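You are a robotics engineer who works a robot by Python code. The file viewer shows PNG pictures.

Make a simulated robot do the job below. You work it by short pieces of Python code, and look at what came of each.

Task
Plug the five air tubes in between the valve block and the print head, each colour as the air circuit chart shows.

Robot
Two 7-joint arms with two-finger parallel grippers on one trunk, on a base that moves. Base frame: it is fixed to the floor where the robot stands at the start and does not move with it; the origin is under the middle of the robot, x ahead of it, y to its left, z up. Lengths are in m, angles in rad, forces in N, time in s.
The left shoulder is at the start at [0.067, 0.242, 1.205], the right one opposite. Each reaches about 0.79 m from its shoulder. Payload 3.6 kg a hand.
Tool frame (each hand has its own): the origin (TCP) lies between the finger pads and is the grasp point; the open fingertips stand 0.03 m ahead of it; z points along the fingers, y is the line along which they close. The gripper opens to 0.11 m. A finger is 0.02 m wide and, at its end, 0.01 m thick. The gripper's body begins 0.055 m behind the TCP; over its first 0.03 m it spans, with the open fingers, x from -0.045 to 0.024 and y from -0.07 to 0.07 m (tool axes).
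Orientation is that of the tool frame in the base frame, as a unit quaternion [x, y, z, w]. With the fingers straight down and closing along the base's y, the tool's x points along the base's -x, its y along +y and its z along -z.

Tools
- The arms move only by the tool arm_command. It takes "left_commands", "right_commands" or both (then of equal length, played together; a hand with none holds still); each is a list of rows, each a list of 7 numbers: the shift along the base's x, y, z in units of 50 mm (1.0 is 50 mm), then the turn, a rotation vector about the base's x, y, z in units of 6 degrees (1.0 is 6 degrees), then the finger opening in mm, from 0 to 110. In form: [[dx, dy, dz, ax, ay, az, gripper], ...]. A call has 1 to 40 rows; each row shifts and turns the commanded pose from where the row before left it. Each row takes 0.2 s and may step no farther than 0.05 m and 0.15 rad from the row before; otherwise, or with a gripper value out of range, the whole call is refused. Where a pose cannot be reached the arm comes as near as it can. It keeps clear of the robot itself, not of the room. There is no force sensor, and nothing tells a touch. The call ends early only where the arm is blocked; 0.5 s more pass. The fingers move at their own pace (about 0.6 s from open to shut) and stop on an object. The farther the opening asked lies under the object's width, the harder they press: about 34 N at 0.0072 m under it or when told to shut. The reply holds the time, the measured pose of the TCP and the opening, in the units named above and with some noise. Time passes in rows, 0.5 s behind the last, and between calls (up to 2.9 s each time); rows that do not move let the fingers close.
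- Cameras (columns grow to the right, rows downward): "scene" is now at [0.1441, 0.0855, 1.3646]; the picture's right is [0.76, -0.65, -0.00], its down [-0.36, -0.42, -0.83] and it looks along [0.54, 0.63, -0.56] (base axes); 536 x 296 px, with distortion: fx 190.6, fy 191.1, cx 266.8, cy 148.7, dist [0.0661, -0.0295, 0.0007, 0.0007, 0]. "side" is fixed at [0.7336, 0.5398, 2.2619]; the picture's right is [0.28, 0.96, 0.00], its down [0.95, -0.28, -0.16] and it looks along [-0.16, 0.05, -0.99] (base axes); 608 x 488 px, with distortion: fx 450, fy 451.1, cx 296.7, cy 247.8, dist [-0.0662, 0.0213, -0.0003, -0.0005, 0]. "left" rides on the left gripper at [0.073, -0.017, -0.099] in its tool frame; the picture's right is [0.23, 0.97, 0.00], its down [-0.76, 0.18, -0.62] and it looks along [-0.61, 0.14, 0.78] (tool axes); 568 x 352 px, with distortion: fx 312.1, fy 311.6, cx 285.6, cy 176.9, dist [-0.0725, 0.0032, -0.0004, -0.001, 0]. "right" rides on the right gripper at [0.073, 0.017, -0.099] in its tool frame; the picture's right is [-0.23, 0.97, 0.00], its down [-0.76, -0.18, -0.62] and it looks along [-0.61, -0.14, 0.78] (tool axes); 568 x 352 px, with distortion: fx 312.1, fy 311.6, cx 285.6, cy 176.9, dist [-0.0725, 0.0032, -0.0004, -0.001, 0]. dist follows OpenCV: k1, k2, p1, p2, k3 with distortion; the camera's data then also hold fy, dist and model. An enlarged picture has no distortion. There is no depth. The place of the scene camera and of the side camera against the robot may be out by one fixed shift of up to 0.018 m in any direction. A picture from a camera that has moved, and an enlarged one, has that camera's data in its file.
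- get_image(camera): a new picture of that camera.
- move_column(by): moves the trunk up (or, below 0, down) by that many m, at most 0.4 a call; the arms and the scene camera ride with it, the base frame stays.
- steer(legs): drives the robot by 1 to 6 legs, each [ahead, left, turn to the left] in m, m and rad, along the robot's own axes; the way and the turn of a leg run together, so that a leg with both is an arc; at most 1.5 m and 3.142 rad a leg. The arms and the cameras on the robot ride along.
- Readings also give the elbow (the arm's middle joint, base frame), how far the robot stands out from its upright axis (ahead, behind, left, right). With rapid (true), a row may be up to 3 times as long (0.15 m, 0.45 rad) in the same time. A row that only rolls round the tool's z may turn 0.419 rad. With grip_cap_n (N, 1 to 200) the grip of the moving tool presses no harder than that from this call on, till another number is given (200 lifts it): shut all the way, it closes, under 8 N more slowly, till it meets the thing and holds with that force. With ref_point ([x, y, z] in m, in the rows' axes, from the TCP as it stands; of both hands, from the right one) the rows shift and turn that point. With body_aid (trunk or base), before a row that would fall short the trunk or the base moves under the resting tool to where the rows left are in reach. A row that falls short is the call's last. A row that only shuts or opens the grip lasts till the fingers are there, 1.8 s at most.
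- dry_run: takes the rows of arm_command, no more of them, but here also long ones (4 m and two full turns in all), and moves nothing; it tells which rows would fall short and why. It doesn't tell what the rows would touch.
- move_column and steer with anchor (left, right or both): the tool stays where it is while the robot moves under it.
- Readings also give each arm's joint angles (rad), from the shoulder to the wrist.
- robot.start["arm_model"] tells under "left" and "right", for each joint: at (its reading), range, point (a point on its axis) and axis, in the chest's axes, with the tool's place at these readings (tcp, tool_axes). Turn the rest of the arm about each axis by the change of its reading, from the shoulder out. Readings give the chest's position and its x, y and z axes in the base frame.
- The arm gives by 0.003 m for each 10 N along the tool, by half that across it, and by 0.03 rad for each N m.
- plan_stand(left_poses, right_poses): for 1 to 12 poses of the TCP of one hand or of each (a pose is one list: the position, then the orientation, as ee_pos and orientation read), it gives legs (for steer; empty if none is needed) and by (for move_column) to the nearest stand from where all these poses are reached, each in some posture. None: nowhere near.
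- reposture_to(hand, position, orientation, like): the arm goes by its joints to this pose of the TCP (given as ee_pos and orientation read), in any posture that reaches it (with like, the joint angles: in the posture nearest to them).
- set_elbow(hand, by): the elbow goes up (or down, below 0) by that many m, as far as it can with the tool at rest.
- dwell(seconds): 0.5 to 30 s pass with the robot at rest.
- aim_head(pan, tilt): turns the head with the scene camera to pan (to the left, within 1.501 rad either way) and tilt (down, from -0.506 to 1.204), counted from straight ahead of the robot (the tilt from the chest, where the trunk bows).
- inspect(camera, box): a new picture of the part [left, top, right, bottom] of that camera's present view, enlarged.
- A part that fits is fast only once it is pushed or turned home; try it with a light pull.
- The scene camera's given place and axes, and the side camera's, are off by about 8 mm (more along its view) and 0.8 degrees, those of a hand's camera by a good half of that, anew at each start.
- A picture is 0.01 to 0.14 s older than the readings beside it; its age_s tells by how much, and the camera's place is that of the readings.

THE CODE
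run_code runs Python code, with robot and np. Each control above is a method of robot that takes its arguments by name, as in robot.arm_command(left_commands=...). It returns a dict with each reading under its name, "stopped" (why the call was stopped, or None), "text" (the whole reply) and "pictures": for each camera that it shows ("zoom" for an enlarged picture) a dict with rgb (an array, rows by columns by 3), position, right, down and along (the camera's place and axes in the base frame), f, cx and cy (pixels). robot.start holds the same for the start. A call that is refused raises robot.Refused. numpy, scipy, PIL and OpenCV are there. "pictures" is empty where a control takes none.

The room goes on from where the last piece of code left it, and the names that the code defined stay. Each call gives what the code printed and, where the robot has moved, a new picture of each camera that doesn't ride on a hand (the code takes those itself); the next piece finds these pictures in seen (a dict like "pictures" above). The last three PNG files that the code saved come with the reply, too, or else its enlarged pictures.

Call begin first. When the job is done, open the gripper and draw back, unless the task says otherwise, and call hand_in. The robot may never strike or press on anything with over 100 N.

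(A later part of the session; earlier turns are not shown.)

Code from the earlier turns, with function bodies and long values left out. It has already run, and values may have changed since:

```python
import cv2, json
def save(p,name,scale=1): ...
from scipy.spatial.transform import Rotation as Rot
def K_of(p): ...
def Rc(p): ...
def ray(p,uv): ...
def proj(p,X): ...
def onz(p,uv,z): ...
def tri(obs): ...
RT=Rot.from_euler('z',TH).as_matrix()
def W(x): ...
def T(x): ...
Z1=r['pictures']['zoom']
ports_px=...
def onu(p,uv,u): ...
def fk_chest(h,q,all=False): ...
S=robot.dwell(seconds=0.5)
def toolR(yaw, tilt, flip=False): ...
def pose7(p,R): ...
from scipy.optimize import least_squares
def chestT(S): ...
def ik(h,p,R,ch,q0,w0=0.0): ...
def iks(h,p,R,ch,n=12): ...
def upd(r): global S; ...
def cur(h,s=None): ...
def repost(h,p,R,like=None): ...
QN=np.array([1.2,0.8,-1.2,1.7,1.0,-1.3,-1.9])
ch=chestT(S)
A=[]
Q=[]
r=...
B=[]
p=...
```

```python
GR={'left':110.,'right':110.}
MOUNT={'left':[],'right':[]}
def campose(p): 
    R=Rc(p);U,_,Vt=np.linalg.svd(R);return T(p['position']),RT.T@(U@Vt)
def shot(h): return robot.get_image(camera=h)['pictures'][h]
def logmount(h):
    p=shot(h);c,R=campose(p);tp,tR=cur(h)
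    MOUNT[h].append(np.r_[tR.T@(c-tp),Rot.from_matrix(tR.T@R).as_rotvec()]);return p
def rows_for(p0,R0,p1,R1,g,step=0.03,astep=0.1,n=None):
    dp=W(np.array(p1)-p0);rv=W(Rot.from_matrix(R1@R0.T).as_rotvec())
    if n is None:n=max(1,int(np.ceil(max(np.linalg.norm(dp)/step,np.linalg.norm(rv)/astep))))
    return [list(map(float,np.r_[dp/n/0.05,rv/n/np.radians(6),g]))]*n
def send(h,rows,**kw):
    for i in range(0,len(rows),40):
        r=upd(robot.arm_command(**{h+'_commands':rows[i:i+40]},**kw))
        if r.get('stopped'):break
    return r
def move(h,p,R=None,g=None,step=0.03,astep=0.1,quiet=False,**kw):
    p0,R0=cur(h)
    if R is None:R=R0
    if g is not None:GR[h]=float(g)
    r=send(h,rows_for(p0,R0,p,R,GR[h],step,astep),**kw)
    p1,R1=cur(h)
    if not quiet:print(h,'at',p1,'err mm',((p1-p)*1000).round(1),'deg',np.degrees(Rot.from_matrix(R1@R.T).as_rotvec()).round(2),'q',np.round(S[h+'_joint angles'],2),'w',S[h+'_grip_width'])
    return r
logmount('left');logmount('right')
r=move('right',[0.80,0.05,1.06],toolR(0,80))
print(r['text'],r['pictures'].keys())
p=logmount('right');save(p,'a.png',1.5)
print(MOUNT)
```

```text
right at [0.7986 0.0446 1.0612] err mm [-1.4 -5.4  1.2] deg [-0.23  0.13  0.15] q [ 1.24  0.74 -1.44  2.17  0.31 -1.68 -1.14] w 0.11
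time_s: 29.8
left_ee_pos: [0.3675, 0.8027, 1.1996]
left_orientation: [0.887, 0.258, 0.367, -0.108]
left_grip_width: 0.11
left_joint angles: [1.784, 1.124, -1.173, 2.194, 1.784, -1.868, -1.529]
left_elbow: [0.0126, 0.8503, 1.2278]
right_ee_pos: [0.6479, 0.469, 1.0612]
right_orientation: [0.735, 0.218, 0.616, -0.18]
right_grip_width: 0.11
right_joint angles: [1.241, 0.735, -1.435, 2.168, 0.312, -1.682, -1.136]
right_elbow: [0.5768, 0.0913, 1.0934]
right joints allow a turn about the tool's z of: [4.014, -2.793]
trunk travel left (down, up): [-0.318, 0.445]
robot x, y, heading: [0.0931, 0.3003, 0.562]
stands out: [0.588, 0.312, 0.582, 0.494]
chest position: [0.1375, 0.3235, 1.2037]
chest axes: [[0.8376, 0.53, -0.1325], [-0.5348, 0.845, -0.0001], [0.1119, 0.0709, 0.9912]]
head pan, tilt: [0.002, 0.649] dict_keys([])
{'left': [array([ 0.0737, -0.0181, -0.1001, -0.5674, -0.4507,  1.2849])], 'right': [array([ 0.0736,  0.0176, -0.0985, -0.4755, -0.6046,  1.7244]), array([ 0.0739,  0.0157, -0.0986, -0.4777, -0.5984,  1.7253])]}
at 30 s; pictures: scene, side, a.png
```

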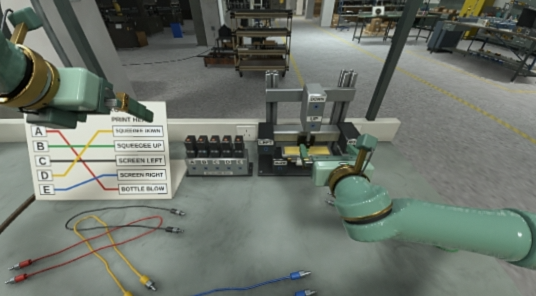

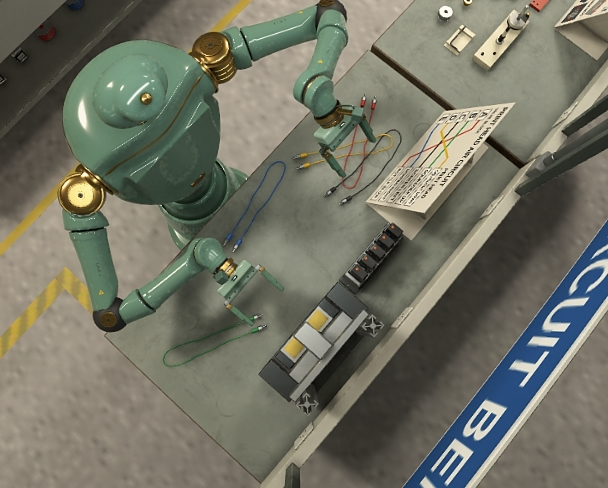

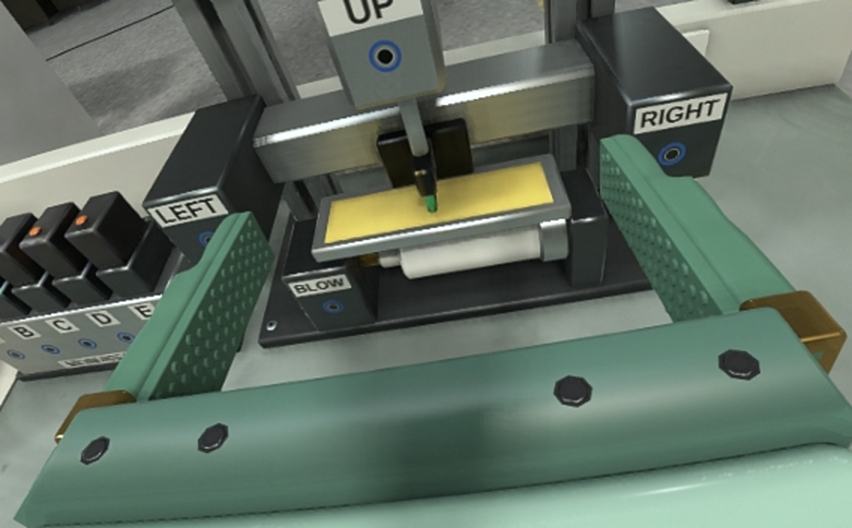

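```python
def zoom_at(cam,p,X,k=6):
    H,Wd=p['rgb'].shape[:2]
    u,v=proj(p,W(X))[0];w,hh=Wd/k/2,H/k/2
    if not(0<u<Wd and 0<v<H):return None
    u=np.clip(u,w,Wd-w);v=np.clip(v,hh,H-hh)
    return robot.inspect(camera=cam,box=[int(round(u-w)),int(round(v-hh)),int(round(u+w)),int(round(v+hh))])['pictures']['zoom']
def sheet(ps,name,cols=2,scale=1):
    ims=[np.asarray(p['rgb'] if isinstance(p,dict) else p).astype(np.uint8) for p in ps if p is not None]
    H=max(i.shape[0] for i in ims);Wd=max(i.shape[1] for i in ims);rows=(len(ims)+cols-1)//cols
    out=np.zeros((rows*H,cols*Wd,3),np.uint8)
    for k,i in enumerate(ims):out[(k//cols)*H:(k//cols)*H+i.shape[0],(k%cols)*Wd:(k%cols)*Wd+i.shape[1]]=i
    save({'rgb':out},name,scale)
PORT={k:onu(Z1,(v[0]/2,v[1]/2),0.945) for k,v in ports_px.items()}
move('right',[0.80,0.05,1.06],toolR(0,80))
p=logmount('right')
zs=[zoom_at('right',p,PORT[k]) for k in ['UP','RIGHT','BLOW','C']]
sheet(zs,'a.png')
```

```text
right at [0.8006 0.0528 1.061 ] err mm [0.6 2.8 1. ] deg [ 0.31 -0.02  0.02] q [ 1.24  0.71 -1.43  2.15  0.31 -1.69 -1.13] w 0.11
at 31 s; pictures: scene, side, a.png
```

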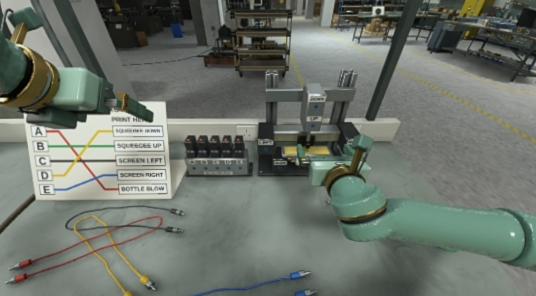

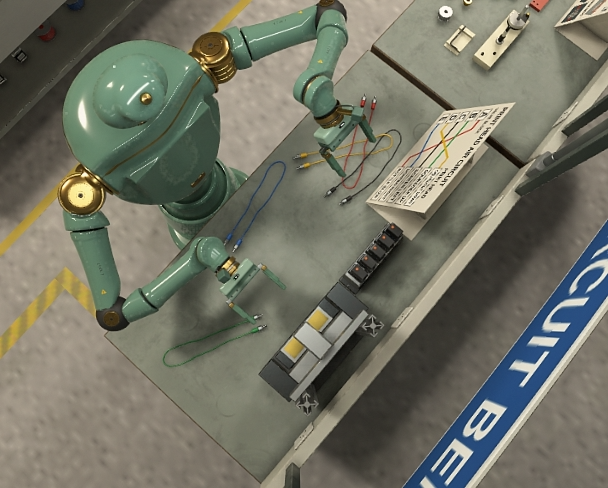

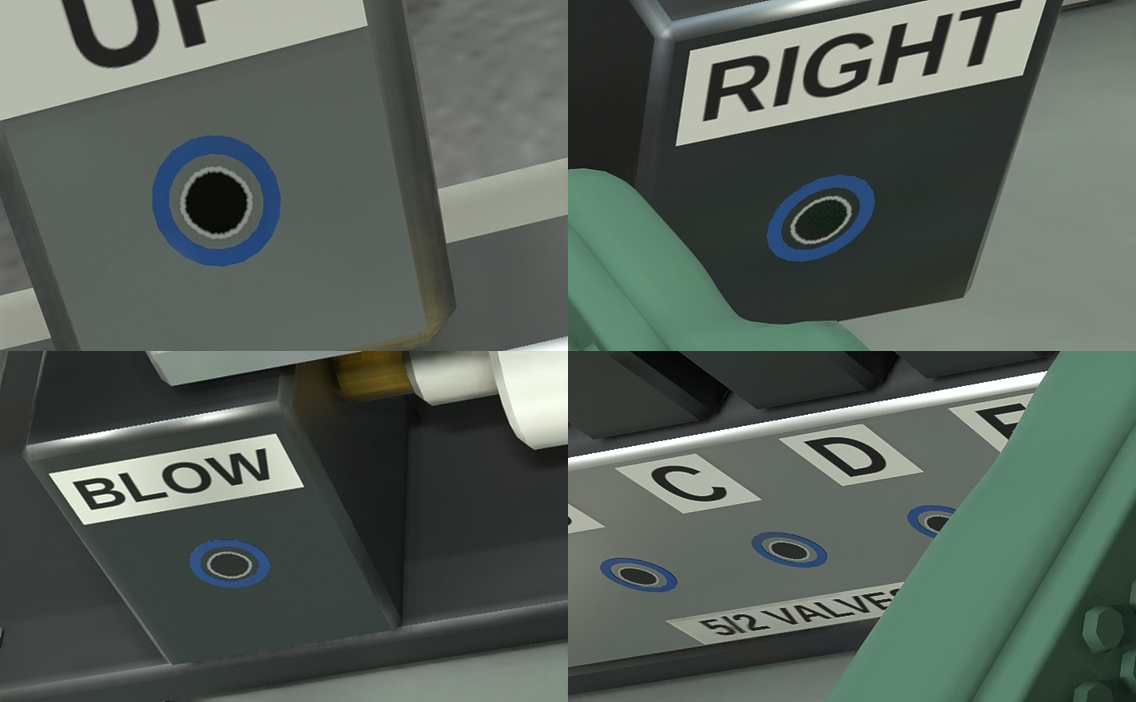

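```python
def find_ring(z,uv0):
    im=np.asarray(z['rgb']).astype(np.float32);im=cv2.GaussianBlur(im,(0,0),0.8)
    s=(im[...,2]-im[...,0])/(im[...,2]+im[...,0]+10)
    m=((s>0.2)&(im[...,2]>im[...,1]*1.12)).astype(np.uint8)
    cs,hier=cv2.findContours(m,cv2.RETR_CCOMP,cv2.CHAIN_APPROX_NONE);best=None
    H,Wd=m.shape
    for i,c in enumerate(cs):
        if hier[0][i][3]!=-1 or len(c)<40:continue
        c2=c[:,0,:].astype(float)
        if c2[:,0].min()<1 or c2[:,1].min()<1 or c2[:,0].max()>Wd-2 or c2[:,1].max()>H-2:continue
        (x,y),(a,b),ang=cv2.fitEllipse(c);t=np.radians(ang)
        d=c2-[x,y];e=np.hypot((d@[np.cos(t),np.sin(t)])/(a/2),(d@[-np.sin(t),np.cos(t)])/(b/2))
        rms=np.std(e)*min(a,b)/2
        if rms>0.9 or min(a,b)<10:continue
        dist=np.hypot(x-uv0[0],y-uv0[1])
        if best is None or dist<best[0]:best=(dist,np.array([x,y]),c2,max(a,b))
    return best
OBS=[]
def meta(z): return {k:v for k,v in z.items() if k!='rgb'}
def observe(cam,keys=None,maxoff=0.018):
    p=logmount(cam) if cam in('left','right') else shot(cam);got=[]
    for k in keys or PORT:
        z=zoom_at(cam,p,PORT[k])
        if z is None:continue
        uv0=proj(z,W(PORT[k]))[0];b=find_ring(z,uv0)
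        if b is None:continue
        dist=np.linalg.norm(W(PORT[k])-z['position'])
        if b[0]/z['f']*dist>maxoff:continue
        OBS.append(dict(cam=cam,k=k,z=meta(z),uv=b[1],c=b[2],size=b[3],view=len(MOUNT.get(cam,[]))));got.append(k)
    print(cam,got);return p
def rollR(R,deg): return R@Rot.from_euler('z',deg,degrees=True).as_matrix()
ps=[observe('right')]
for pp,R in [([0.78,0.08,1.16],toolR(0,88)),([0.76,0.17,1.04],toolR(20,85)),([0.78,0.25,0.98],toolR(25,75)),([0.78,0.0,1.08],rollR(toolR(15,85),35))]:
    move('right',pp,R);ps.append(observe('right'))
sheet(ps,'a.png')
print(np.array(MOUNT['right']))
```

```text
right ['BLOW', 'UP', 'RIGHT']
right at [0.7797 0.0813 1.1579] err mm [-0.3  1.3 -2.1] deg [0.18 0.06 0.07] q [ 1.32  0.61 -1.31  2.26  0.44 -1.93 -1.17] w 0.11
right ['LEFT', 'UP', 'DOWN']
right at [0.7621 0.1726 1.0372] err mm [ 2.1  2.6 -2.8] deg [-0.01 -0.35 -0.04] q [ 1.26  0.53 -1.63  2.11  0.03 -1.47 -1.13] w 0.11
right ['B', 'C', 'D', 'E', 'LEFT', 'BLOW']
right at [0.7803 0.2513 0.9819] err mm [0.3 1.3 1.9] deg [-0.27 -0.14 -0.22] q [ 1.28  0.3  -1.68  1.83  0.17 -1.33 -1.21] w 0.11
right ['B', 'C', 'D', 'E', 'BLOW']
right at [ 0.7815 -0.0044  1.0789] err mm [ 1.5 -4.4 -1.1] deg [ 0.1  -0.02  0.48] q [ 1.17  1.08 -1.37  2.26 -0.01 -1.04 -0.68] w 0.11
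right ['A', 'C', 'D']
[[ 0.0736  0.0176 -0.0985 -0.4755 -0.6046  1.7244]
 [ 0.0739  0.0157 -0.0986 -0.4777 -0.5984  1.7253]
 [ 0.0717  0.0177 -0.0981 -0.4771 -0.6032  1.7223]
 [ 0.0717  0.0177 -0.0981 -0.4771 -0.6032  1.7223]
 [ 0.0738  0.0167 -0.0981 -0.478  -0.6008  1.7241]
 [ 0.0746  0.0169 -0.1003 -0.4789 -0.6038  1.7229]
 [ 0.0728  0.0158 -0.0989 -0.4793 -0.6024  1.7224]
 [ 0.0724  0.016  -0.1001 -0.4756 -0.6007  1.7238]]
at 38 s; pictures: scene, side, a.png
```

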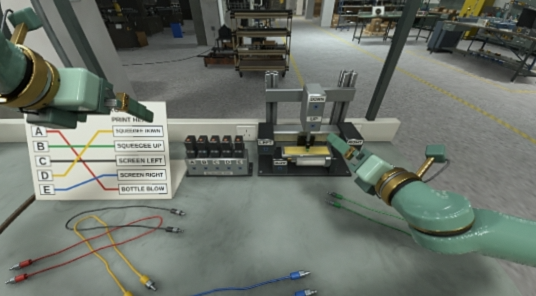

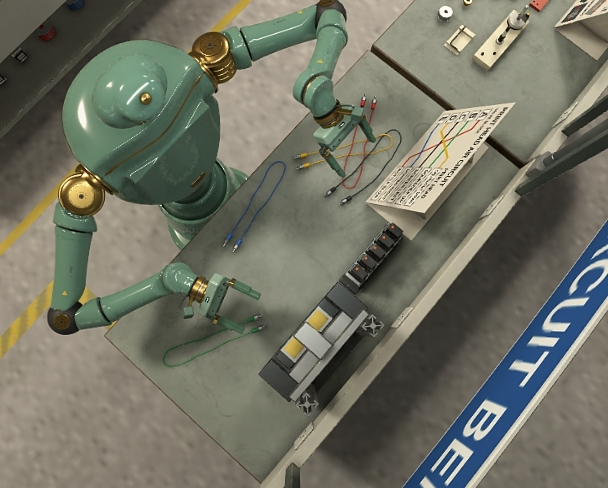

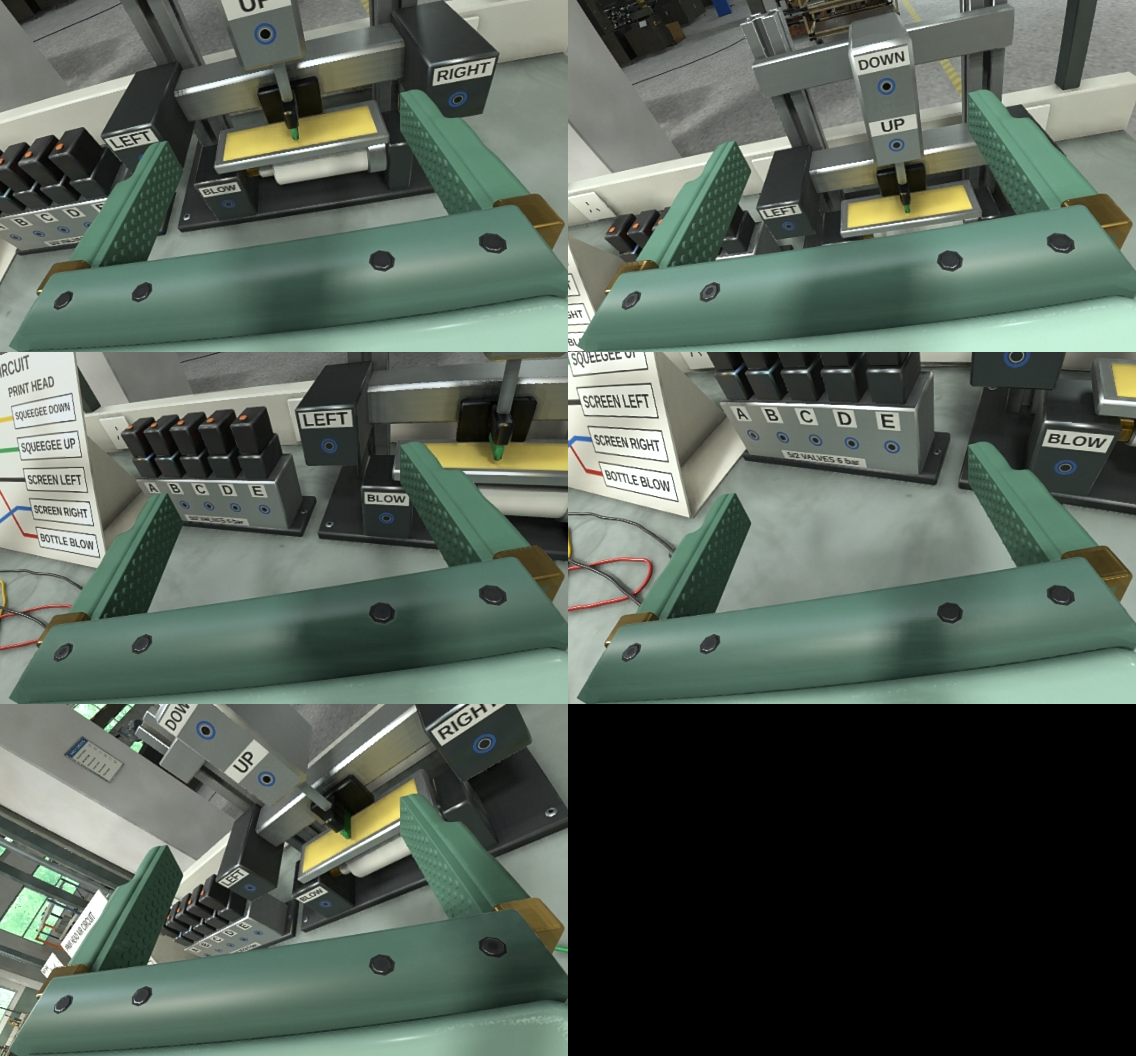

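```python
CAL={'left':np.zeros(6),'right':np.zeros(6),'scene':np.zeros(6),'side':np.zeros(6)}
def truecam(cam,z,cal=None):
    cal=CAL[cam] if cal is None else cal
    c,R=campose(z);return c+R@cal[:3],R@Rot.from_rotvec(cal[3:]).as_matrix()
def pj(cam,z,X,cal=None):
    c,R=truecam(cam,z,cal);Xc=(np.atleast_2d(X)-c)@R
    d=z.get('dist',None)
    if d is None: return np.c_[Xc[:,0]/Xc[:,2]*z['f']+z['cx'],Xc[:,1]/Xc[:,2]*z.get('fy',z['f'])+z['cy']]
    return cv2.projectPoints(Xc,np.zeros(3),np.zeros(3),K_of(z),np.array(d,float))[0][:,0,:]
def ry(cam,z,uv):
    c,R=truecam(cam,z);d=z.get('dist',None)
    x=cv2.undistortPoints(np.array([[uv]],float),K_of(z),np.array(d if d is not None else [0]*5,float))[0,0]
    v=R@np.r_[x,1];return c,v/np.linalg.norm(v)
def bundle(cams=('right',),verbose=True):
    keys=list(PORT);obs=[o for o in OBS if o['cam'] in cams]
    x0=np.r_[np.concatenate([PORT[k] for k in keys]),np.concatenate([CAL[c] for c in cams])]
    def f(x):
        Pn=dict(zip(keys,x[:30].reshape(10,3)));C=dict(zip(cams,x[30:].reshape(-1,6)));r=[]
        for o in obs:r+=list(pj(o['cam'],o['z'],Pn[o['k']],C[o['cam']])[0]-o['uv'])
        for c in cams:r+=list(C[c][:3]/0.004)+list(C[c][3:]/0.007)
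        r+=list((x[:30]-x0[:30])/0.05)
        return np.array(r)
    s=least_squares(f,x0,x_scale=0.001,loss='soft_l1',f_scale=2)
    sd_=np.sqrt(np.diag(np.linalg.inv(s.jac.T@s.jac)))
    for i,k in enumerate(keys):PORT[k]=s.x[3*i:3*i+3].copy()
    for i,c in enumerate(cams):CAL[c]=s.x[30+6*i:36+6*i].copy()
    res=s.fun[:2*len(obs)].reshape(-1,2)
    if verbose:
        for i,k in enumerate(keys):print(k,PORT[k],(sd_[3*i:3*i+3]*1000).round(2),sum(o['k']==k for o in obs))
        for i,c in enumerate(cams):print(c,CAL[c],sd_[30+6*i:36+6*i])
        print('rms px',np.sqrt((res**2).mean()),'max',np.abs(res).max())
    return res
res=bundle();print(res.round(1).T)
```

```text
A [0.9172 0.4606 0.863 ] [16.65 42.51 21.59] 1
B [0.9255 0.4269 0.8564] [2.68 3.11 3.08] 2
C [0.9235 0.3838 0.8593] [1.83 1.77 1.  ] 3
D [0.9269 0.3451 0.8573] [1.73 1.48 0.82] 3
E [0.923  0.3017 0.8623] [1.45 1.28 1.65] 2
LEFT [0.9249 0.2115 0.9495] [1.41 1.11 1.25] 2
BLOW [0.921  0.1604 0.8661] [1.49 0.96 1.2 ] 3
UP [0.9296 0.071  1.0375] [1.46 0.82 1.44] 2
DOWN [0.9346 0.0711 1.0964] [44.88  0.88 23.51] 1
RIGHT [ 0.936  -0.0732  0.9426] [34.95 19.33 31.72] 1
right [-0.0049  0.0041  0.019  -0.0492  0.0055 -0.0082] [0.0012 0.0017 0.001  0.0031 0.002  0.0012]
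rms px 0.7105741853906761 max 2.9097454986105618
[[ 0.9 -0.2  0.  -0.2  0.2  0.   0.1 -0.5  2.6  0.   0.1 -2.9 -0.   0.3 -1.  -0.   0.7 -0.   0.2 -0.5]
 [-0.4  0.1 -0.  -0.  -0.2 -0.   0.6  0.4  0.4  0.4  0.1 -0.3 -0.4 -0.3 -0.4 -0.3  0.5 -0.  -0.1  0.4]]
at 38 s; pictures: none, as the robot has not moved
```

```python
CAL['right']=np.zeros(6)
for k in PORT:
    ob=[(o['z'],o['uv']) for o in OBS if o['k']==k]
    if len(ob)>1:
        X,e=tri(ob);print(k,T(X),np.round(np.array(e)*1000,1))
ps=[observe('right',maxoff=0.03)]
for pp,R in [([0.76,-0.02,1.10],rollR(toolR(0,85),-35)),([0.76,-0.12,1.12],toolR(25,90)),([0.72,0.10,1.12],toolR(-10,90)),([0.74,0.16,1.07],rollR(toolR(15,80),-45)),([0.80,0.30,1.0],toolR(20,70))]:
    move('right',pp,R);ps.append(observe('right',maxoff=0.03))
sheet(ps,'a.png')
res=bundle();print(res.round(1).T)
```

```text
B [0.9253 0.4112 0.8936] [0.6 0.6]
C [0.9639 0.406  0.8569] [3.8 2.6 2. ]
D [0.9629 0.3584 0.8576] [4.6 3.1 2.2]
E [0.9254 0.2919 0.8922] [0.6 0.6]
LEFT [0.9292 0.203  0.9737] [0.9 0.9]
BLOW [0.9256 0.1518 0.8894] [1.5 0.4 1.2]
UP [0.9286 0.0613 1.0611] [0.2 0.2]
right ['D', 'E', 'LEFT', 'BLOW', 'UP']
right at [ 0.7578 -0.0191  1.102 ] err mm [-2.2  0.9  2. ] deg [0.01 0.03 0.08] q [ 1.44  1.02 -1.63  2.39  0.27 -1.65 -1.61] w 0.11
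right ['BLOW', 'UP', 'RIGHT']
right at [ 0.7607 -0.117   1.1197] err mm [ 0.7  3.  -0.3] deg [ 0.1   0.24 -0.47] q [ 1.34  1.51 -1.48  2.19 -0.74 -0.39 -0.78] w 0.11
right ['BLOW', 'UP', 'DOWN', 'RIGHT']
right at [0.7172 0.0967 1.12  ] err mm [-2.8 -3.3  0. ] deg [-0.36 -0.03  0.14] q [ 1.07  0.42 -1.33  2.32  0.33 -2.42 -1.02] w 0.11
right ['E', 'LEFT', 'BLOW', 'UP']
right at [0.7434 0.1628 1.0685] err mm [ 3.4  2.8 -1.5] deg [0.38 0.05 0.05] q [ 1.59  0.49 -1.84  2.24  0.45 -1.8  -1.61] w 0.11
right ['D', 'E', 'LEFT', 'BLOW']
right at [0.7989 0.3    1.0009] err mm [-1.1  0.   0.9] deg [-0.1   0.07 -0.18] q [ 1.34  0.1  -1.61  1.66  0.41 -1.45 -1.24] w 0.11
right ['B', 'C', 'D', 'E']
A [0.9453 0.4535 0.8733] [18.92 42.06 20.78] 1
B [0.9268 0.4097 0.8943] [1.08 1.02 0.97] 3
C [0.9396 0.3797 0.8818] [2.47 2.21 2.31] 4
D [0.9543 0.345  0.8676] [0.98 0.73 1.11] 6
E [0.9246 0.289  0.8954] [0.52 0.28 0.4 ] 6
LEFT [0.9247 0.1992 0.9783] [0.5  0.23 0.27] 5
BLOW [0.9244 0.1491 0.893 ] [0.41 0.2  0.25] 8
UP [0.924  0.0591 1.0655] [0.3  0.15 0.22] 6
DOWN [0.9242 0.059  1.1258] [0.37 0.19 0.23] 2
RIGHT [ 0.9237 -0.0809  0.9781] [0.32 0.21 0.3 ] 3
right [ 0.0001 -0.0011 -0.0033 -0.      0.0064 -0.0047] [0.0004 0.0005 0.0002 0.0011 0.0009 0.0008]
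rms px 9.187923195324842 max 50.09361301848975
[[  0.2  -0.1   0.8   0.1  -0.1   0.    0.1  10.3  29.6  -3.1  -5.3  -6.    3.2   5.2  11.1   1.8   0.6  -0.  -50.1 -23.9 -23.9   0.3   1.4   1.6   1.7  -3.9
   -2.2  -1.6   1.3   0.1   0.    0.3   1.1  -0.2   1.2   0.3  -0.3   1.6   1.7   1.2  -2.1 -19.3 -35.3  -3. ]
 [  1.4  -1.5   0.2   2.2   1.1   0.2  -0.8   0.4   3.6  -0.1   0.4  -0.7  -2.    1.2   6.2  -0.8  -0.3   0.   16.7  -0.3  -0.6   0.4  -0.4   0.1   0.4   2.9
    0.4  -0.    0.3   0.4  -0.3  -0.8  -2.4  -4.3  -4.2  -8.1   0.7  -0.3   0.3  -1.8   8.   -2.9 -14.3  11.3]]
at 50 s; pictures: scene, side, a.png
```

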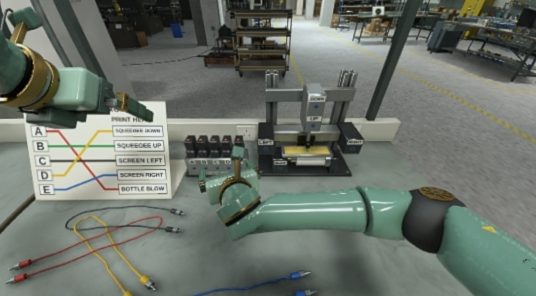

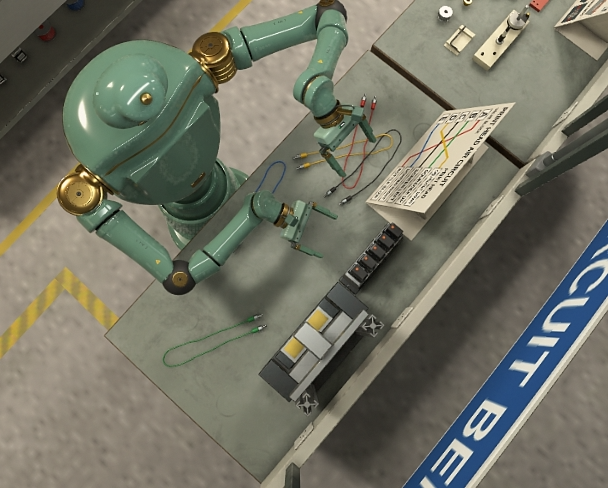

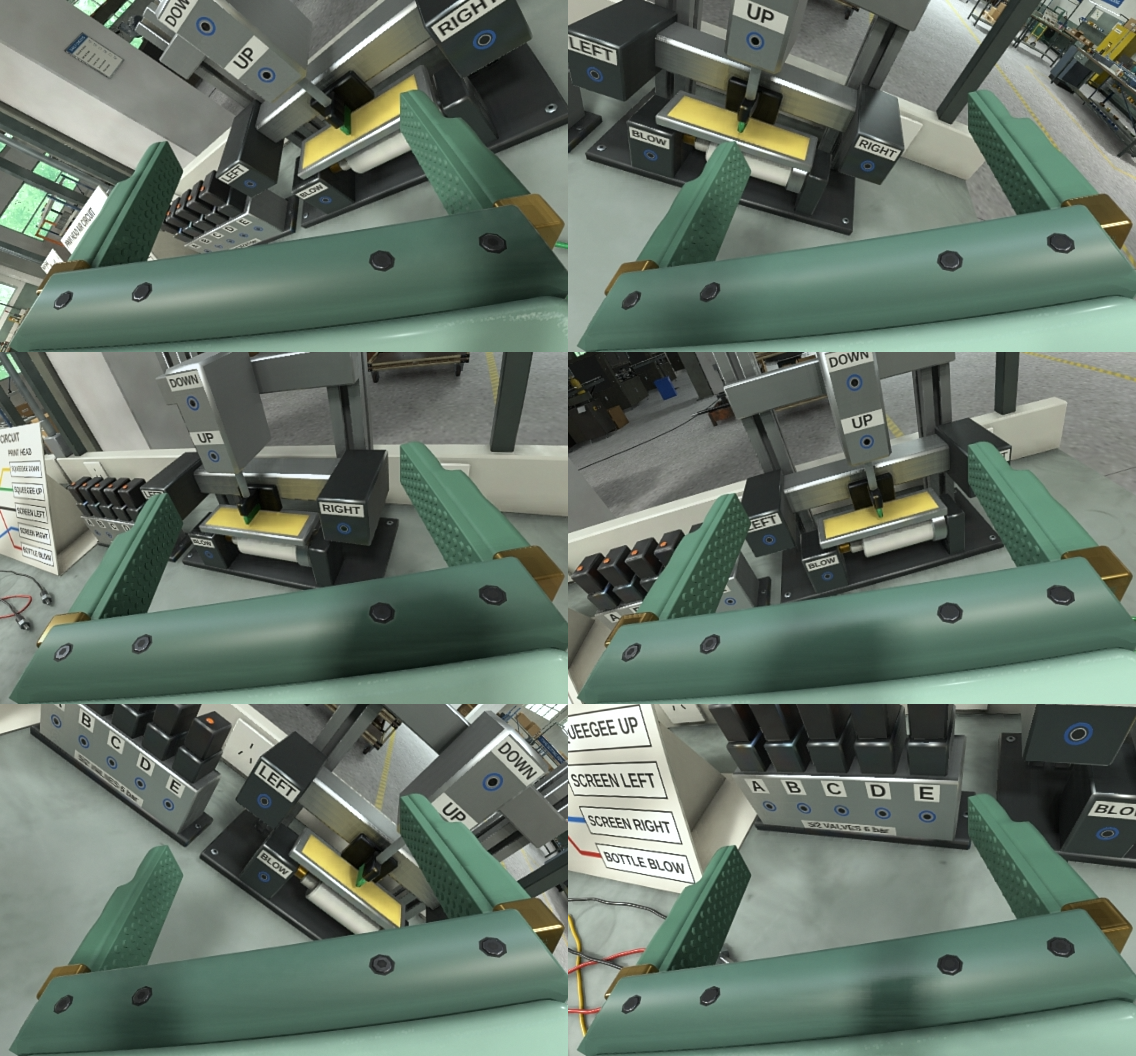

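```python
for i,k in enumerate('EDCBA'):PORT[k]=np.array([0.9245,0.289+0.04*i,0.8954])
def relabel():
    for o in OBS:
        ks=list(PORT);d=np.linalg.norm(pj(o['cam'],o['z'],np.array([PORT[k] for k in ks]))-o['uv'],axis=1)
        if ks[d.argmin()]!=o['k']:print('relabel',o['k'],ks[d.argmin()],d.min());o['k']=ks[d.argmin()]
relabel();res=bundle();print(res.round(1).T)
observe('right',maxoff=0.008)
move('right',[0.70,-0.10,1.15],toolR(0,60))
ps=[]
for pp,R in [([0.74,0.38,1.05],toolR(0,75)),([0.80,0.36,0.99],toolR(-10,70)),([0.76,0.25,1.06],toolR(-25,85)),([0.76,0.20,1.12],rollR(toolR(-20,88),40)),([0.74,0.30,1.07],rollR(toolR(-15,80),-35)),([0.74,0.08,1.13],toolR(-15,85))]:
    move('left',pp,R);ps.append(observe('left',maxoff=0.01))
sheet(ps,'a.png')
relabel();res=bundle(('right','left'));print(res.round(1).T)
```

```text
relabel A B 2.5261190677956966
relabel C D 1.4377073061865624
relabel D E 1.1474788870187895
relabel D E 0.7434214877473602
A [0.9245 0.449  0.8954] [50. 50. 50.] 0
B [0.9273 0.4097 0.8942] [0.65 0.59 0.56] 4
C [0.9278 0.3701 0.8934] [0.98 0.78 0.88] 3
D [0.9265 0.3295 0.8943] [0.56 0.39 0.46] 5
E [0.9259 0.2892 0.8947] [0.43 0.27 0.32] 8
LEFT [0.9254 0.1991 0.978 ] [0.51 0.25 0.3 ] 5
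BLOW [0.925  0.1488 0.8928] [0.39 0.19 0.24] 8
UP [0.9241 0.0591 1.0655] [0.31 0.15 0.23] 6
DOWN [0.9242 0.059  1.1258] [0.35 0.19 0.22] 2
RIGHT [ 0.9238 -0.0811  0.9783] [0.31 0.2  0.29] 3
right [-0.0007 -0.0003 -0.0033  0.0032  0.0091 -0.0051] [0.0004 0.0005 0.0002 0.001  0.0009 0.0007]
rms px 2.493604614580258 max 8.709763899056895
[[ 0.8  1.5  0.4 -0.4 -1.  -0.  -0.7 -0.2 -1.5 -2.1 -3.9 -5.4  4.1  4.7  3.1  3.2  0.3  0.1  0.4  0.6  0.2  0.3  1.5  1.4  2.2 -3.7 -1.3 -1.2  0.7 -0.6 -0.
   0.2 -0.7 -1.   0.2 -0.8  1.9  2.4  2.4  1.4 -1.4 -2.3 -3.2 -3.5]
 [ 0.7 -2.4 -0.4  1.9  1.6 -0.1 -0.3 -0.5  0.   0.1  0.5 -0.7 -2.5 -2.3 -2.  -1.7 -1.3 -0.6 -0.1  0.5  0.2  0.2 -0.9  0.   0.4  2.9  0.   0.6  2.2  1.4  0.1
  -0.4 -1.8 -4.  -3.3 -6.6 -0.1  0.2  1.3 -0.3  6.7  6.5  8.1  8.7]]
right ['B', 'C', 'D', 'E', 'LEFT', 'BLOW']
right at [ 0.7185 -0.0408  1.1217] err mm [ 18.5  59.2 -28.3] deg [ 0.21 -1.54  3.46] q [ 1.48  1.17 -1.28  2.51  1.05 -1.63 -1.34] w 0.11
left at [0.7399 0.3792 1.0511] err mm [-0.1 -0.8  1.1] deg [-0.01 -0.   -0.04] q [ 1.22  0.9  -1.48  2.41  0.42 -1.82 -1.04] w 0.11
left ['B', 'D', 'E']
left at [0.7963 0.3585 0.9895] err mm [-3.7 -1.5 -0.5] deg [ 0.23 -0.06  0.28] q [ 1.29  0.86 -1.61  2.12  0.27 -1.32 -1.2 ] w 0.11
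left ['B', 'D', 'E']
left at [0.7633 0.2515 1.0602] err mm [3.3 1.5 0.2] deg [-0.07  0.36 -0.14] q [ 1.32  0.7  -1.61  2.2   0.02 -1.28 -1.2 ] w 0.11
left ['E', 'LEFT', 'BLOW']
left at [0.7596 0.201  1.1197] err mm [-0.4  1.  -0.3] deg [-0.08 -0.1  -0.27] q [ 1.54  0.48 -1.68  2.18  0.29 -1.65 -1.71] w 0.11
left ['LEFT', 'BLOW']
left at [0.7387 0.3002 1.0713] err mm [-1.3  0.2  1.3] deg [-0.03  0.23  0.36] q [ 1.05  0.75 -1.28  2.38  0.25 -1.55 -0.77] w 0.11
left ['B', 'D', 'LEFT', 'BLOW']
left at [0.7419 0.0847 1.1281] err mm [ 1.9  4.7 -1.9] deg [ 0.45 -0.11  0.19] q [ 1.32  0.01 -1.44  1.9   0.38 -1.94 -1.18] w 0.1068
left ['BLOW', 'UP', 'DOWN', 'RIGHT']
A [0.9245 0.449  0.8954] [50. 50. 50.] 0
B [0.9256 0.4077 0.8959] [0.36 0.22 0.29] 8
C [0.9274 0.3692 0.8943] [0.69 0.49 0.74] 4
D [0.9249 0.3281 0.896 ] [0.34 0.17 0.25] 9
E [0.925  0.2884 0.8957] [0.32 0.16 0.21] 12
LEFT [0.9248 0.1986 0.9787] [0.36 0.14 0.17] 9
BLOW [0.9245 0.1486 0.8935] [0.28 0.15 0.2 ] 13
UP [0.9243 0.059  1.0651] [0.28 0.15 0.21] 7
DOWN [0.9249 0.0592 1.1253] [0.36 0.23 0.2 ] 3
RIGHT [ 0.9237 -0.081   0.978 ] [0.29 0.18 0.27] 4
right [ 0.0002 -0.     -0.0027  0.0033  0.007  -0.0035] [0.0003 0.0004 0.0002 0.0009 0.0007 0.0007]
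left [ 0.0045  0.0015 -0.007   0.0101  0.0043 -0.0063] [0.0006 0.0006 0.0002 0.0016 0.0014 0.0009]
rms px 2.7720698399763917 max 7.253320562440422
[[-0.2 -1.   0.7  0.4 -0.7 -3.3 -1.   0.6 -2.1 -2.1 -3.7 -3.8  3.4  4.8  3.3  3.8  5.5 -0.6 -1.1  0.  -0.4 -0.3  0.1  0.7  2.3 -4.7 -4.4 -2.5  0.2 -0.1  0.2
   0.3  0.6 -0.3  1.2 -1.1  2.6  2.9  3.4  2.8  0.6 -0.9  0.4 -0.3  0.5 -1.4  0.1 -0.1 -0.1 -0.9  0.5  1.  -0.2 -1.9 -2.3 -4.5  1.   3.4  1.  -0.1 -0.1  0.4
  -0.6 -1.4 -2.9  1.2  2.4  1.9 -0.4]
 [ 0.  -3.5 -2.8  2.   0.7 -1.2 -0.5 -2.8 -1.1 -1.6 -3.7 -4.  -4.  -6.7 -4.9 -5.5 -7.2  1.4  1.7  1.   0.7  0.8 -1.2 -1.  -1.6  2.9  1.   0.6  1.7  2.1  0.8
  -0.6 -1.9 -5.1 -4.5 -7.3  1.   0.5  0.3 -1.1  6.9  2.5  7.   6.   6.8  2.5  6.9  6.   4.7  3.  -2.3 -2.  -2.5 -0.2 -0.  -1.4  1.9  1.1  1.7  0.2  1.5 -0.7
  -1.  -3.3 -3.3  2.5  3.6  0.9  3.2]]
at 64 s; pictures: scene, side, a.png
```

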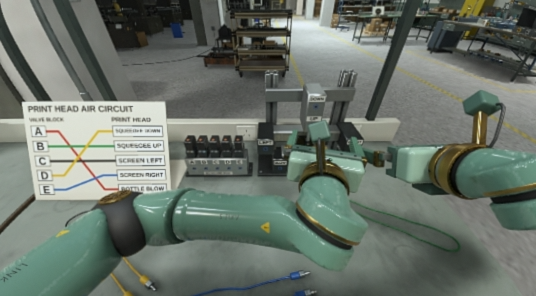

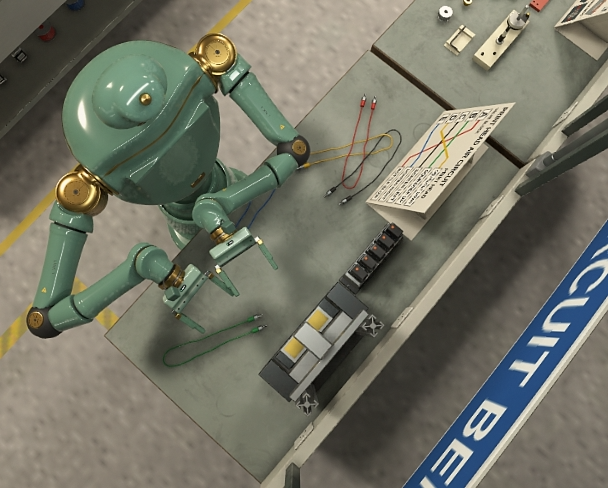

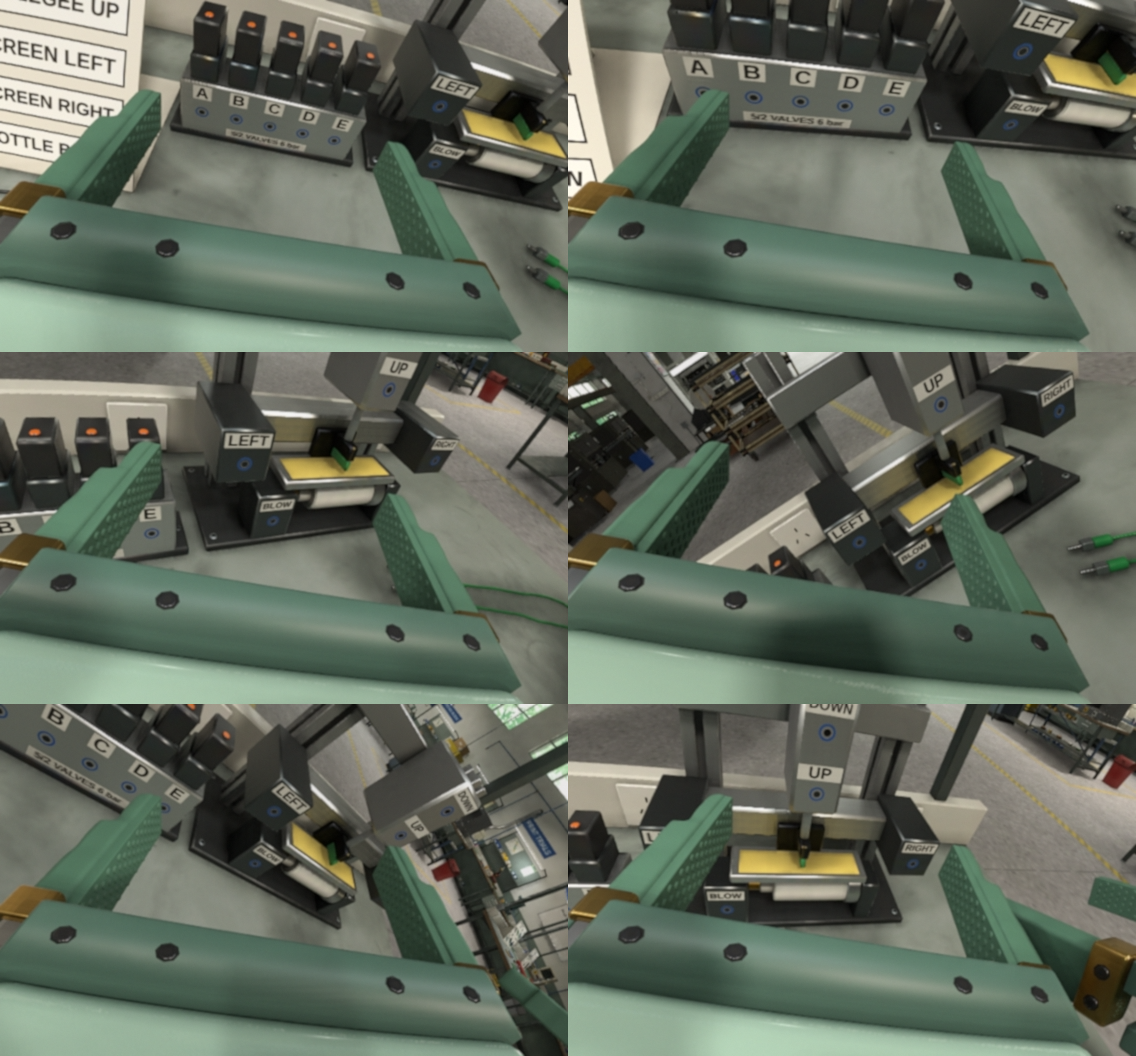

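```python
class Short(Exception):pass
def move(h,p,R=None,g=None,step=0.03,astep=0.1,quiet=False,tol=0.012,**kw):
    p0,R0=cur(h);p=np.array(p,float)
    if R is None:R=R0
    if g is not None:GR[h]=float(g)
    r=send(h,rows_for(p0,R0,p,R,GR[h],step,astep),**kw)
    p1,R1=cur(h);ea=np.degrees(Rot.from_matrix(R1@R.T).as_rotvec())
    bad=np.linalg.norm(p1-p)>tol or np.linalg.norm(ea)>3 or r.get('stopped')
    if not quiet or bad:print(h,'at',p1,'err mm',((p1-p)*1000).round(1),'deg',ea.round(2),'q',np.round(S[h+'_joint angles'],2),'w',S[h+'_grip_width'],'elb',T(S[h+'_elbow']).round(2))
    if bad: print(r['text']);raise Short()
    return r
move('left',[0.74,0.20,1.14],toolR(-15,75))
move('left',[0.74,0.42,1.15],toolR(0,55))
print(S['text'])
OBS=[o for o in OBS if not(o['cam']=='left' and o['view']==len(MOUNT['left']))]
res=bundle(('right','left'))
for h in MOUNT:print(np.mean(MOUNT[h],0),np.std(MOUNT[h],0))
```

```text
left at [0.7395 0.1934 1.1416] err mm [-0.5 -6.6  1.6] deg [-0.58 -0.06 -0.41] q [ 1.29  0.33 -1.24  2.23  0.7  -1.99 -1.28] w 0.1097 elb [0.6  0.51 1.09]
left at [0.7407 0.4219 1.1491] err mm [ 0.7  1.9 -0.9] deg [ 0.08  0.3  -0.24] q [ 1.29  0.93 -0.87  2.38  1.42 -2.06 -1.33] w 0.1097 elb [0.51 0.67 1.14]
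time_s: 67.4
left_ee_pos: [0.3954, 0.7552, 1.1491]
left_orientation: [0.853, 0.248, 0.441, -0.129]
left_grip_width: 0.1097
left_joint angles: [1.292, 0.93, -0.869, 2.379, 1.419, -2.056, -1.332]
left_elbow: [0.0628, 0.8397, 1.139]
right_ee_pos: [0.6266, 0.3544, 1.1225]
right_orientation: [0.817, 0.266, 0.486, -0.159]
right_grip_width: 0.1099
right_joint angles: [1.484, 1.166, -1.279, 2.51, 1.051, -1.632, -1.337]
right_elbow: [0.5552, -0.0269, 1.1779]
left joints allow a turn about the tool's z of: [1.745, -4.363]
trunk travel left (down, up): [-0.318, 0.445]
robot x, y, heading: [0.0931, 0.3003, 0.562]
stands out: [0.525, 0.312, 0.552, 0.582]
chest position: [0.1373, 0.3225, 1.2055]
chest axes: [[0.8377, 0.53, -0.1318], [-0.5347, 0.8451, 0.0001], [0.1114, 0.0704, 0.9913]]
head pan, tilt: [0.002, 0.649]
A [0.9245 0.449  0.8954] [50. 50. 50.] 0
B [0.9269 0.4083 0.8953] [0.4  0.24 0.3 ] 8
C [0.9279 0.3692 0.8942] [0.68 0.48 0.71] 4
D [0.9261 0.3284 0.8955] [0.37 0.18 0.25] 9
E [0.926  0.2885 0.8955] [0.34 0.17 0.22] 12
LEFT [0.9258 0.1986 0.9785] [0.39 0.15 0.17] 9
BLOW [0.9252 0.1486 0.8934] [0.32 0.15 0.21] 12
UP [0.9243 0.0588 1.0653] [0.29 0.15 0.23] 6
DOWN [0.9246 0.0587 1.1255] [0.34 0.19 0.23] 2
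RIGHT [ 0.924  -0.0811  0.9781] [0.3  0.19 0.3 ] 3
right [ 0.0001 -0.0001 -0.0024  0.0043  0.0074 -0.0036] [0.0003 0.0004 0.0002 0.0008 0.0007 0.0007]
left [ 0.0025  0.0016 -0.0074  0.0122  0.0087 -0.0046] [0.0006 0.0006 0.0003 0.0015 0.0014 0.0011]
rms px 2.652801373183833 max 7.6890961216493
[ 0.0732 -0.0172 -0.0989 -0.5668 -0.4494  1.2862] [0.001  0.0009 0.0009 0.0025 0.0014 0.0015]
[ 0.0731  0.0169 -0.0987 -0.4774 -0.6023  1.7232] [0.001  0.0008 0.001  0.0015 0.0019 0.0011]
at 67 s; pictures: scene, side
```

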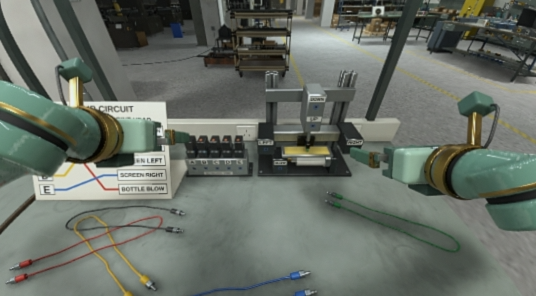

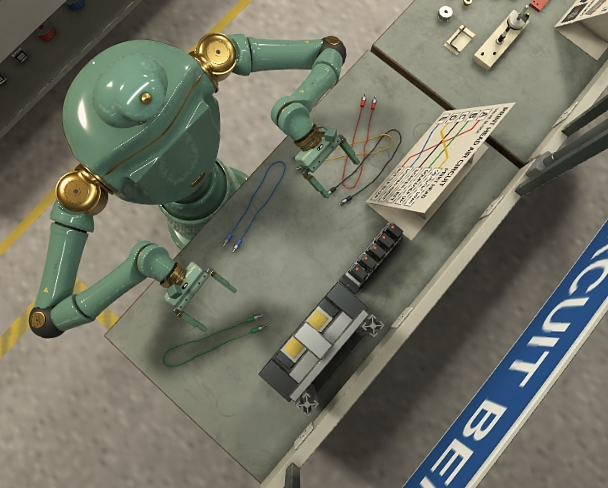

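```python
MT={h:np.mean(MOUNT[h],0) for h in MOUNT}
def tool_of(h,z):
    c,R=campose(z);tR=R@Rot.from_rotvec(MT[h][3:]).as_matrix().T
    return c-tR@MT[h][:3],tR
def tool(h): return tool_of(h,shot(h))
p0,R0=tool('right');print(p0,cur('right')[0])
tgt=np.array([0.76,-0.16,1.12])
send('right',rows_for(p0,R0,tgt,toolR(0,45),110));print('read',cur('right')[0]-tgt)
for i in range(4):
    print(S['time_s'],(tool('right')[0]-tgt)*1000,(cur('right')[0]-tgt)*1000,T(S['chest position']));upd(robot.dwell(seconds=0.5))
for d in [[0,0,0],[0,0.001,0],[0,0.001,0],[0,-0.001,0],[0,-0.001,0],[0,0,0.001],[0,0,-0.001],[0.001,0,0],[0,0,0]]:
    send('right',[list(np.r_[W(d)/0.05,0,0,0,110])]);print(d,(tool('right')[0]-tgt)*1000,(cur('right')[0]-tgt)*1000)
```

```text
[ 0.719  -0.0405  1.1238] [ 0.7188 -0.0403  1.1225]
read [ 0.0001 -0.0007  0.0018]
69.0 [ 0.3817 -0.2442  1.8716] [ 0.0556 -0.6785  1.8   ] [0.2896 0.1973 1.2055]
69.5 [ 0.5513 -0.1239  1.7741] [ 0.2478 -0.5642  1.7   ] [0.2898 0.1972 1.2055]
70.0 [ 0.5524 -0.1168  1.7753] [ 0.3018 -0.4801  1.7   ] [0.2899 0.1972 1.2055]
70.5 [ 0.5524 -0.1168  1.6753] [ 0.3018 -0.4801  1.7   ] [0.2899 0.1972 1.2055]
[0, 0, 0] [ 0.5524 -0.1168  1.7753] [ 0.3018 -0.4801  1.7   ]
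[0, 0.001, 0] [0.266  0.6857 1.9268] [0.0182 1.4845 2.2   ]
[0, 0.001, 0] [-0.3706  2.5413  2.7433] [0.3424 1.9894 1.6   ]
[0, -0.001, 0] [-1.5865  2.7076  2.073 ] [-0.763   1.7484  2.7   ]
[0, -0.001, 0] [-0.5635 -0.122   1.872 ] [0.1813 0.0726 1.7   ]
[0, 0, 0.001] [ 0.2343 -0.2279  2.0063] [0.3912 0.7697 3.2   ]
[0, 0, -0.001] [-0.1825 -0.1566  1.6137] [-0.1075  0.7334  2.9   ]
[0.001, 0, 0] [0.3139 0.7844 3.7521] [0.0546 0.9858 2.6   ]
[0, 0, 0] [0.4088 0.7382 3.6548] [0.2769 0.9619 2.5   ]
at 76 s; pictures: scene, side
```

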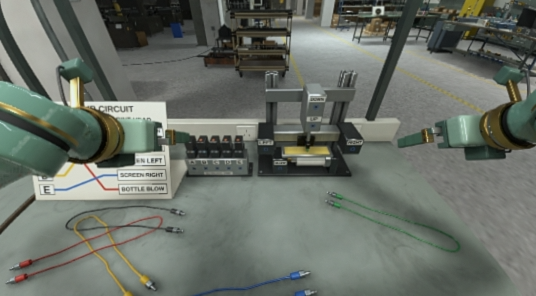

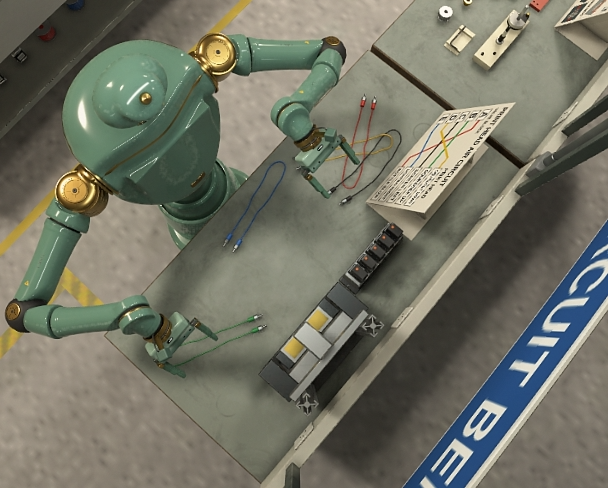

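```python
def ringpos(cam,k):
    p=shot(cam);z=zoom_at(cam,p,PORT[k]);b=find_ring(z,pj(cam,z,PORT[k])[0])
    return np.array([(b[1][0]-z['cx'])/z['f'],(b[1][1]-z['cy'])/z['f']]),z
move('right',[0.82,-0.08,1.04],toolR(0,70))
x0,z=ringpos('right','RIGHT');c,R=truecam('right',z);D=(PORT['RIGHT']-c)@R[:,2];print(D,R)
acc=np.zeros(3)
for d in [[0,0,0],[0,0.001,0],[0,0.001,0],[0,-0.001,0],[0,-0.001,0],[0,0,0.001],[0,0,-0.001],[0,0,-0.001],[0,0,0.001],[0,0.0005,0],[0,-0.0005,0],[0,0.02,0],[0,-0.02,0],[0,0,0]]:
    send('right',[list(np.r_[W(d)/0.05,0,0,0,110])]);acc+=d
    x,z=ringpos('right','RIGHT');Xc=(PORT['RIGHT']-c-acc)@R;X0=(PORT['RIGHT']-c)@R
    print(d,'seen',((x-x0)*D*1000).round(2),'expected',((Xc[:2]/Xc[2]-X0[:2]/X0[2])*D*1000).round(2))
```

```text
right at [ 0.8191 -0.0798  1.0387] err mm [-0.9  0.2 -1.3] deg [-0.1  -0.1   0.02] q [ 1.23  1.08 -1.35  2.11  0.41 -1.2  -1.39] w 0.1099 elb [ 0.46 -0.31  1.13]
0.23399535078532874 [[-0.0784 -0.8433  0.5316]
 [-0.9759  0.174   0.132 ]
 [-0.2039 -0.5085 -0.8366]]
[0, 0, 0] seen [ 0.13 -0.24] expected [0. 0.]
[0, 0.001, 0] seen [1.44 0.28] expected [ 0.98 -0.21]
[0, 0.001, 0] seen [2.9  0.57] expected [ 1.96 -0.41]
[0, -0.001, 0] seen [2.08 1.5 ] expected [ 0.98 -0.21]
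[0, -0.001, 0] seen [0.85 1.25] expected [0. 0.]
[0, 0, 0.001] seen [0.46 1.89] expected [0.19 0.72]
[0, 0, -0.001] seen [1.03 1.62] expected [0. 0.]
[0, 0, -0.001] seen [0.91 0.87] expected [-0.19 -0.72]
[0, 0, 0.001] seen [0.88 1.24] expected [0. 0.]
[0, 0.0005, 0] seen [0.93 1.35] expected [ 0.49 -0.1 ]
[0, -0.0005, 0] seen [1.82 0.46] expected [0. 0.]
[0, 0.02, 0] seen [20.51 -3.76] expected [19.78 -4.19]
[0, -0.02, 0] seen [ 0.38 -0.92] expected [0. 0.]
[0, 0, 0] seen [ 0.42 -1.13] expected [0. 0.]
at 85 s; pictures: scene, side, 309_zoom.png, 312_zoom.png, 315_zoom.png
```

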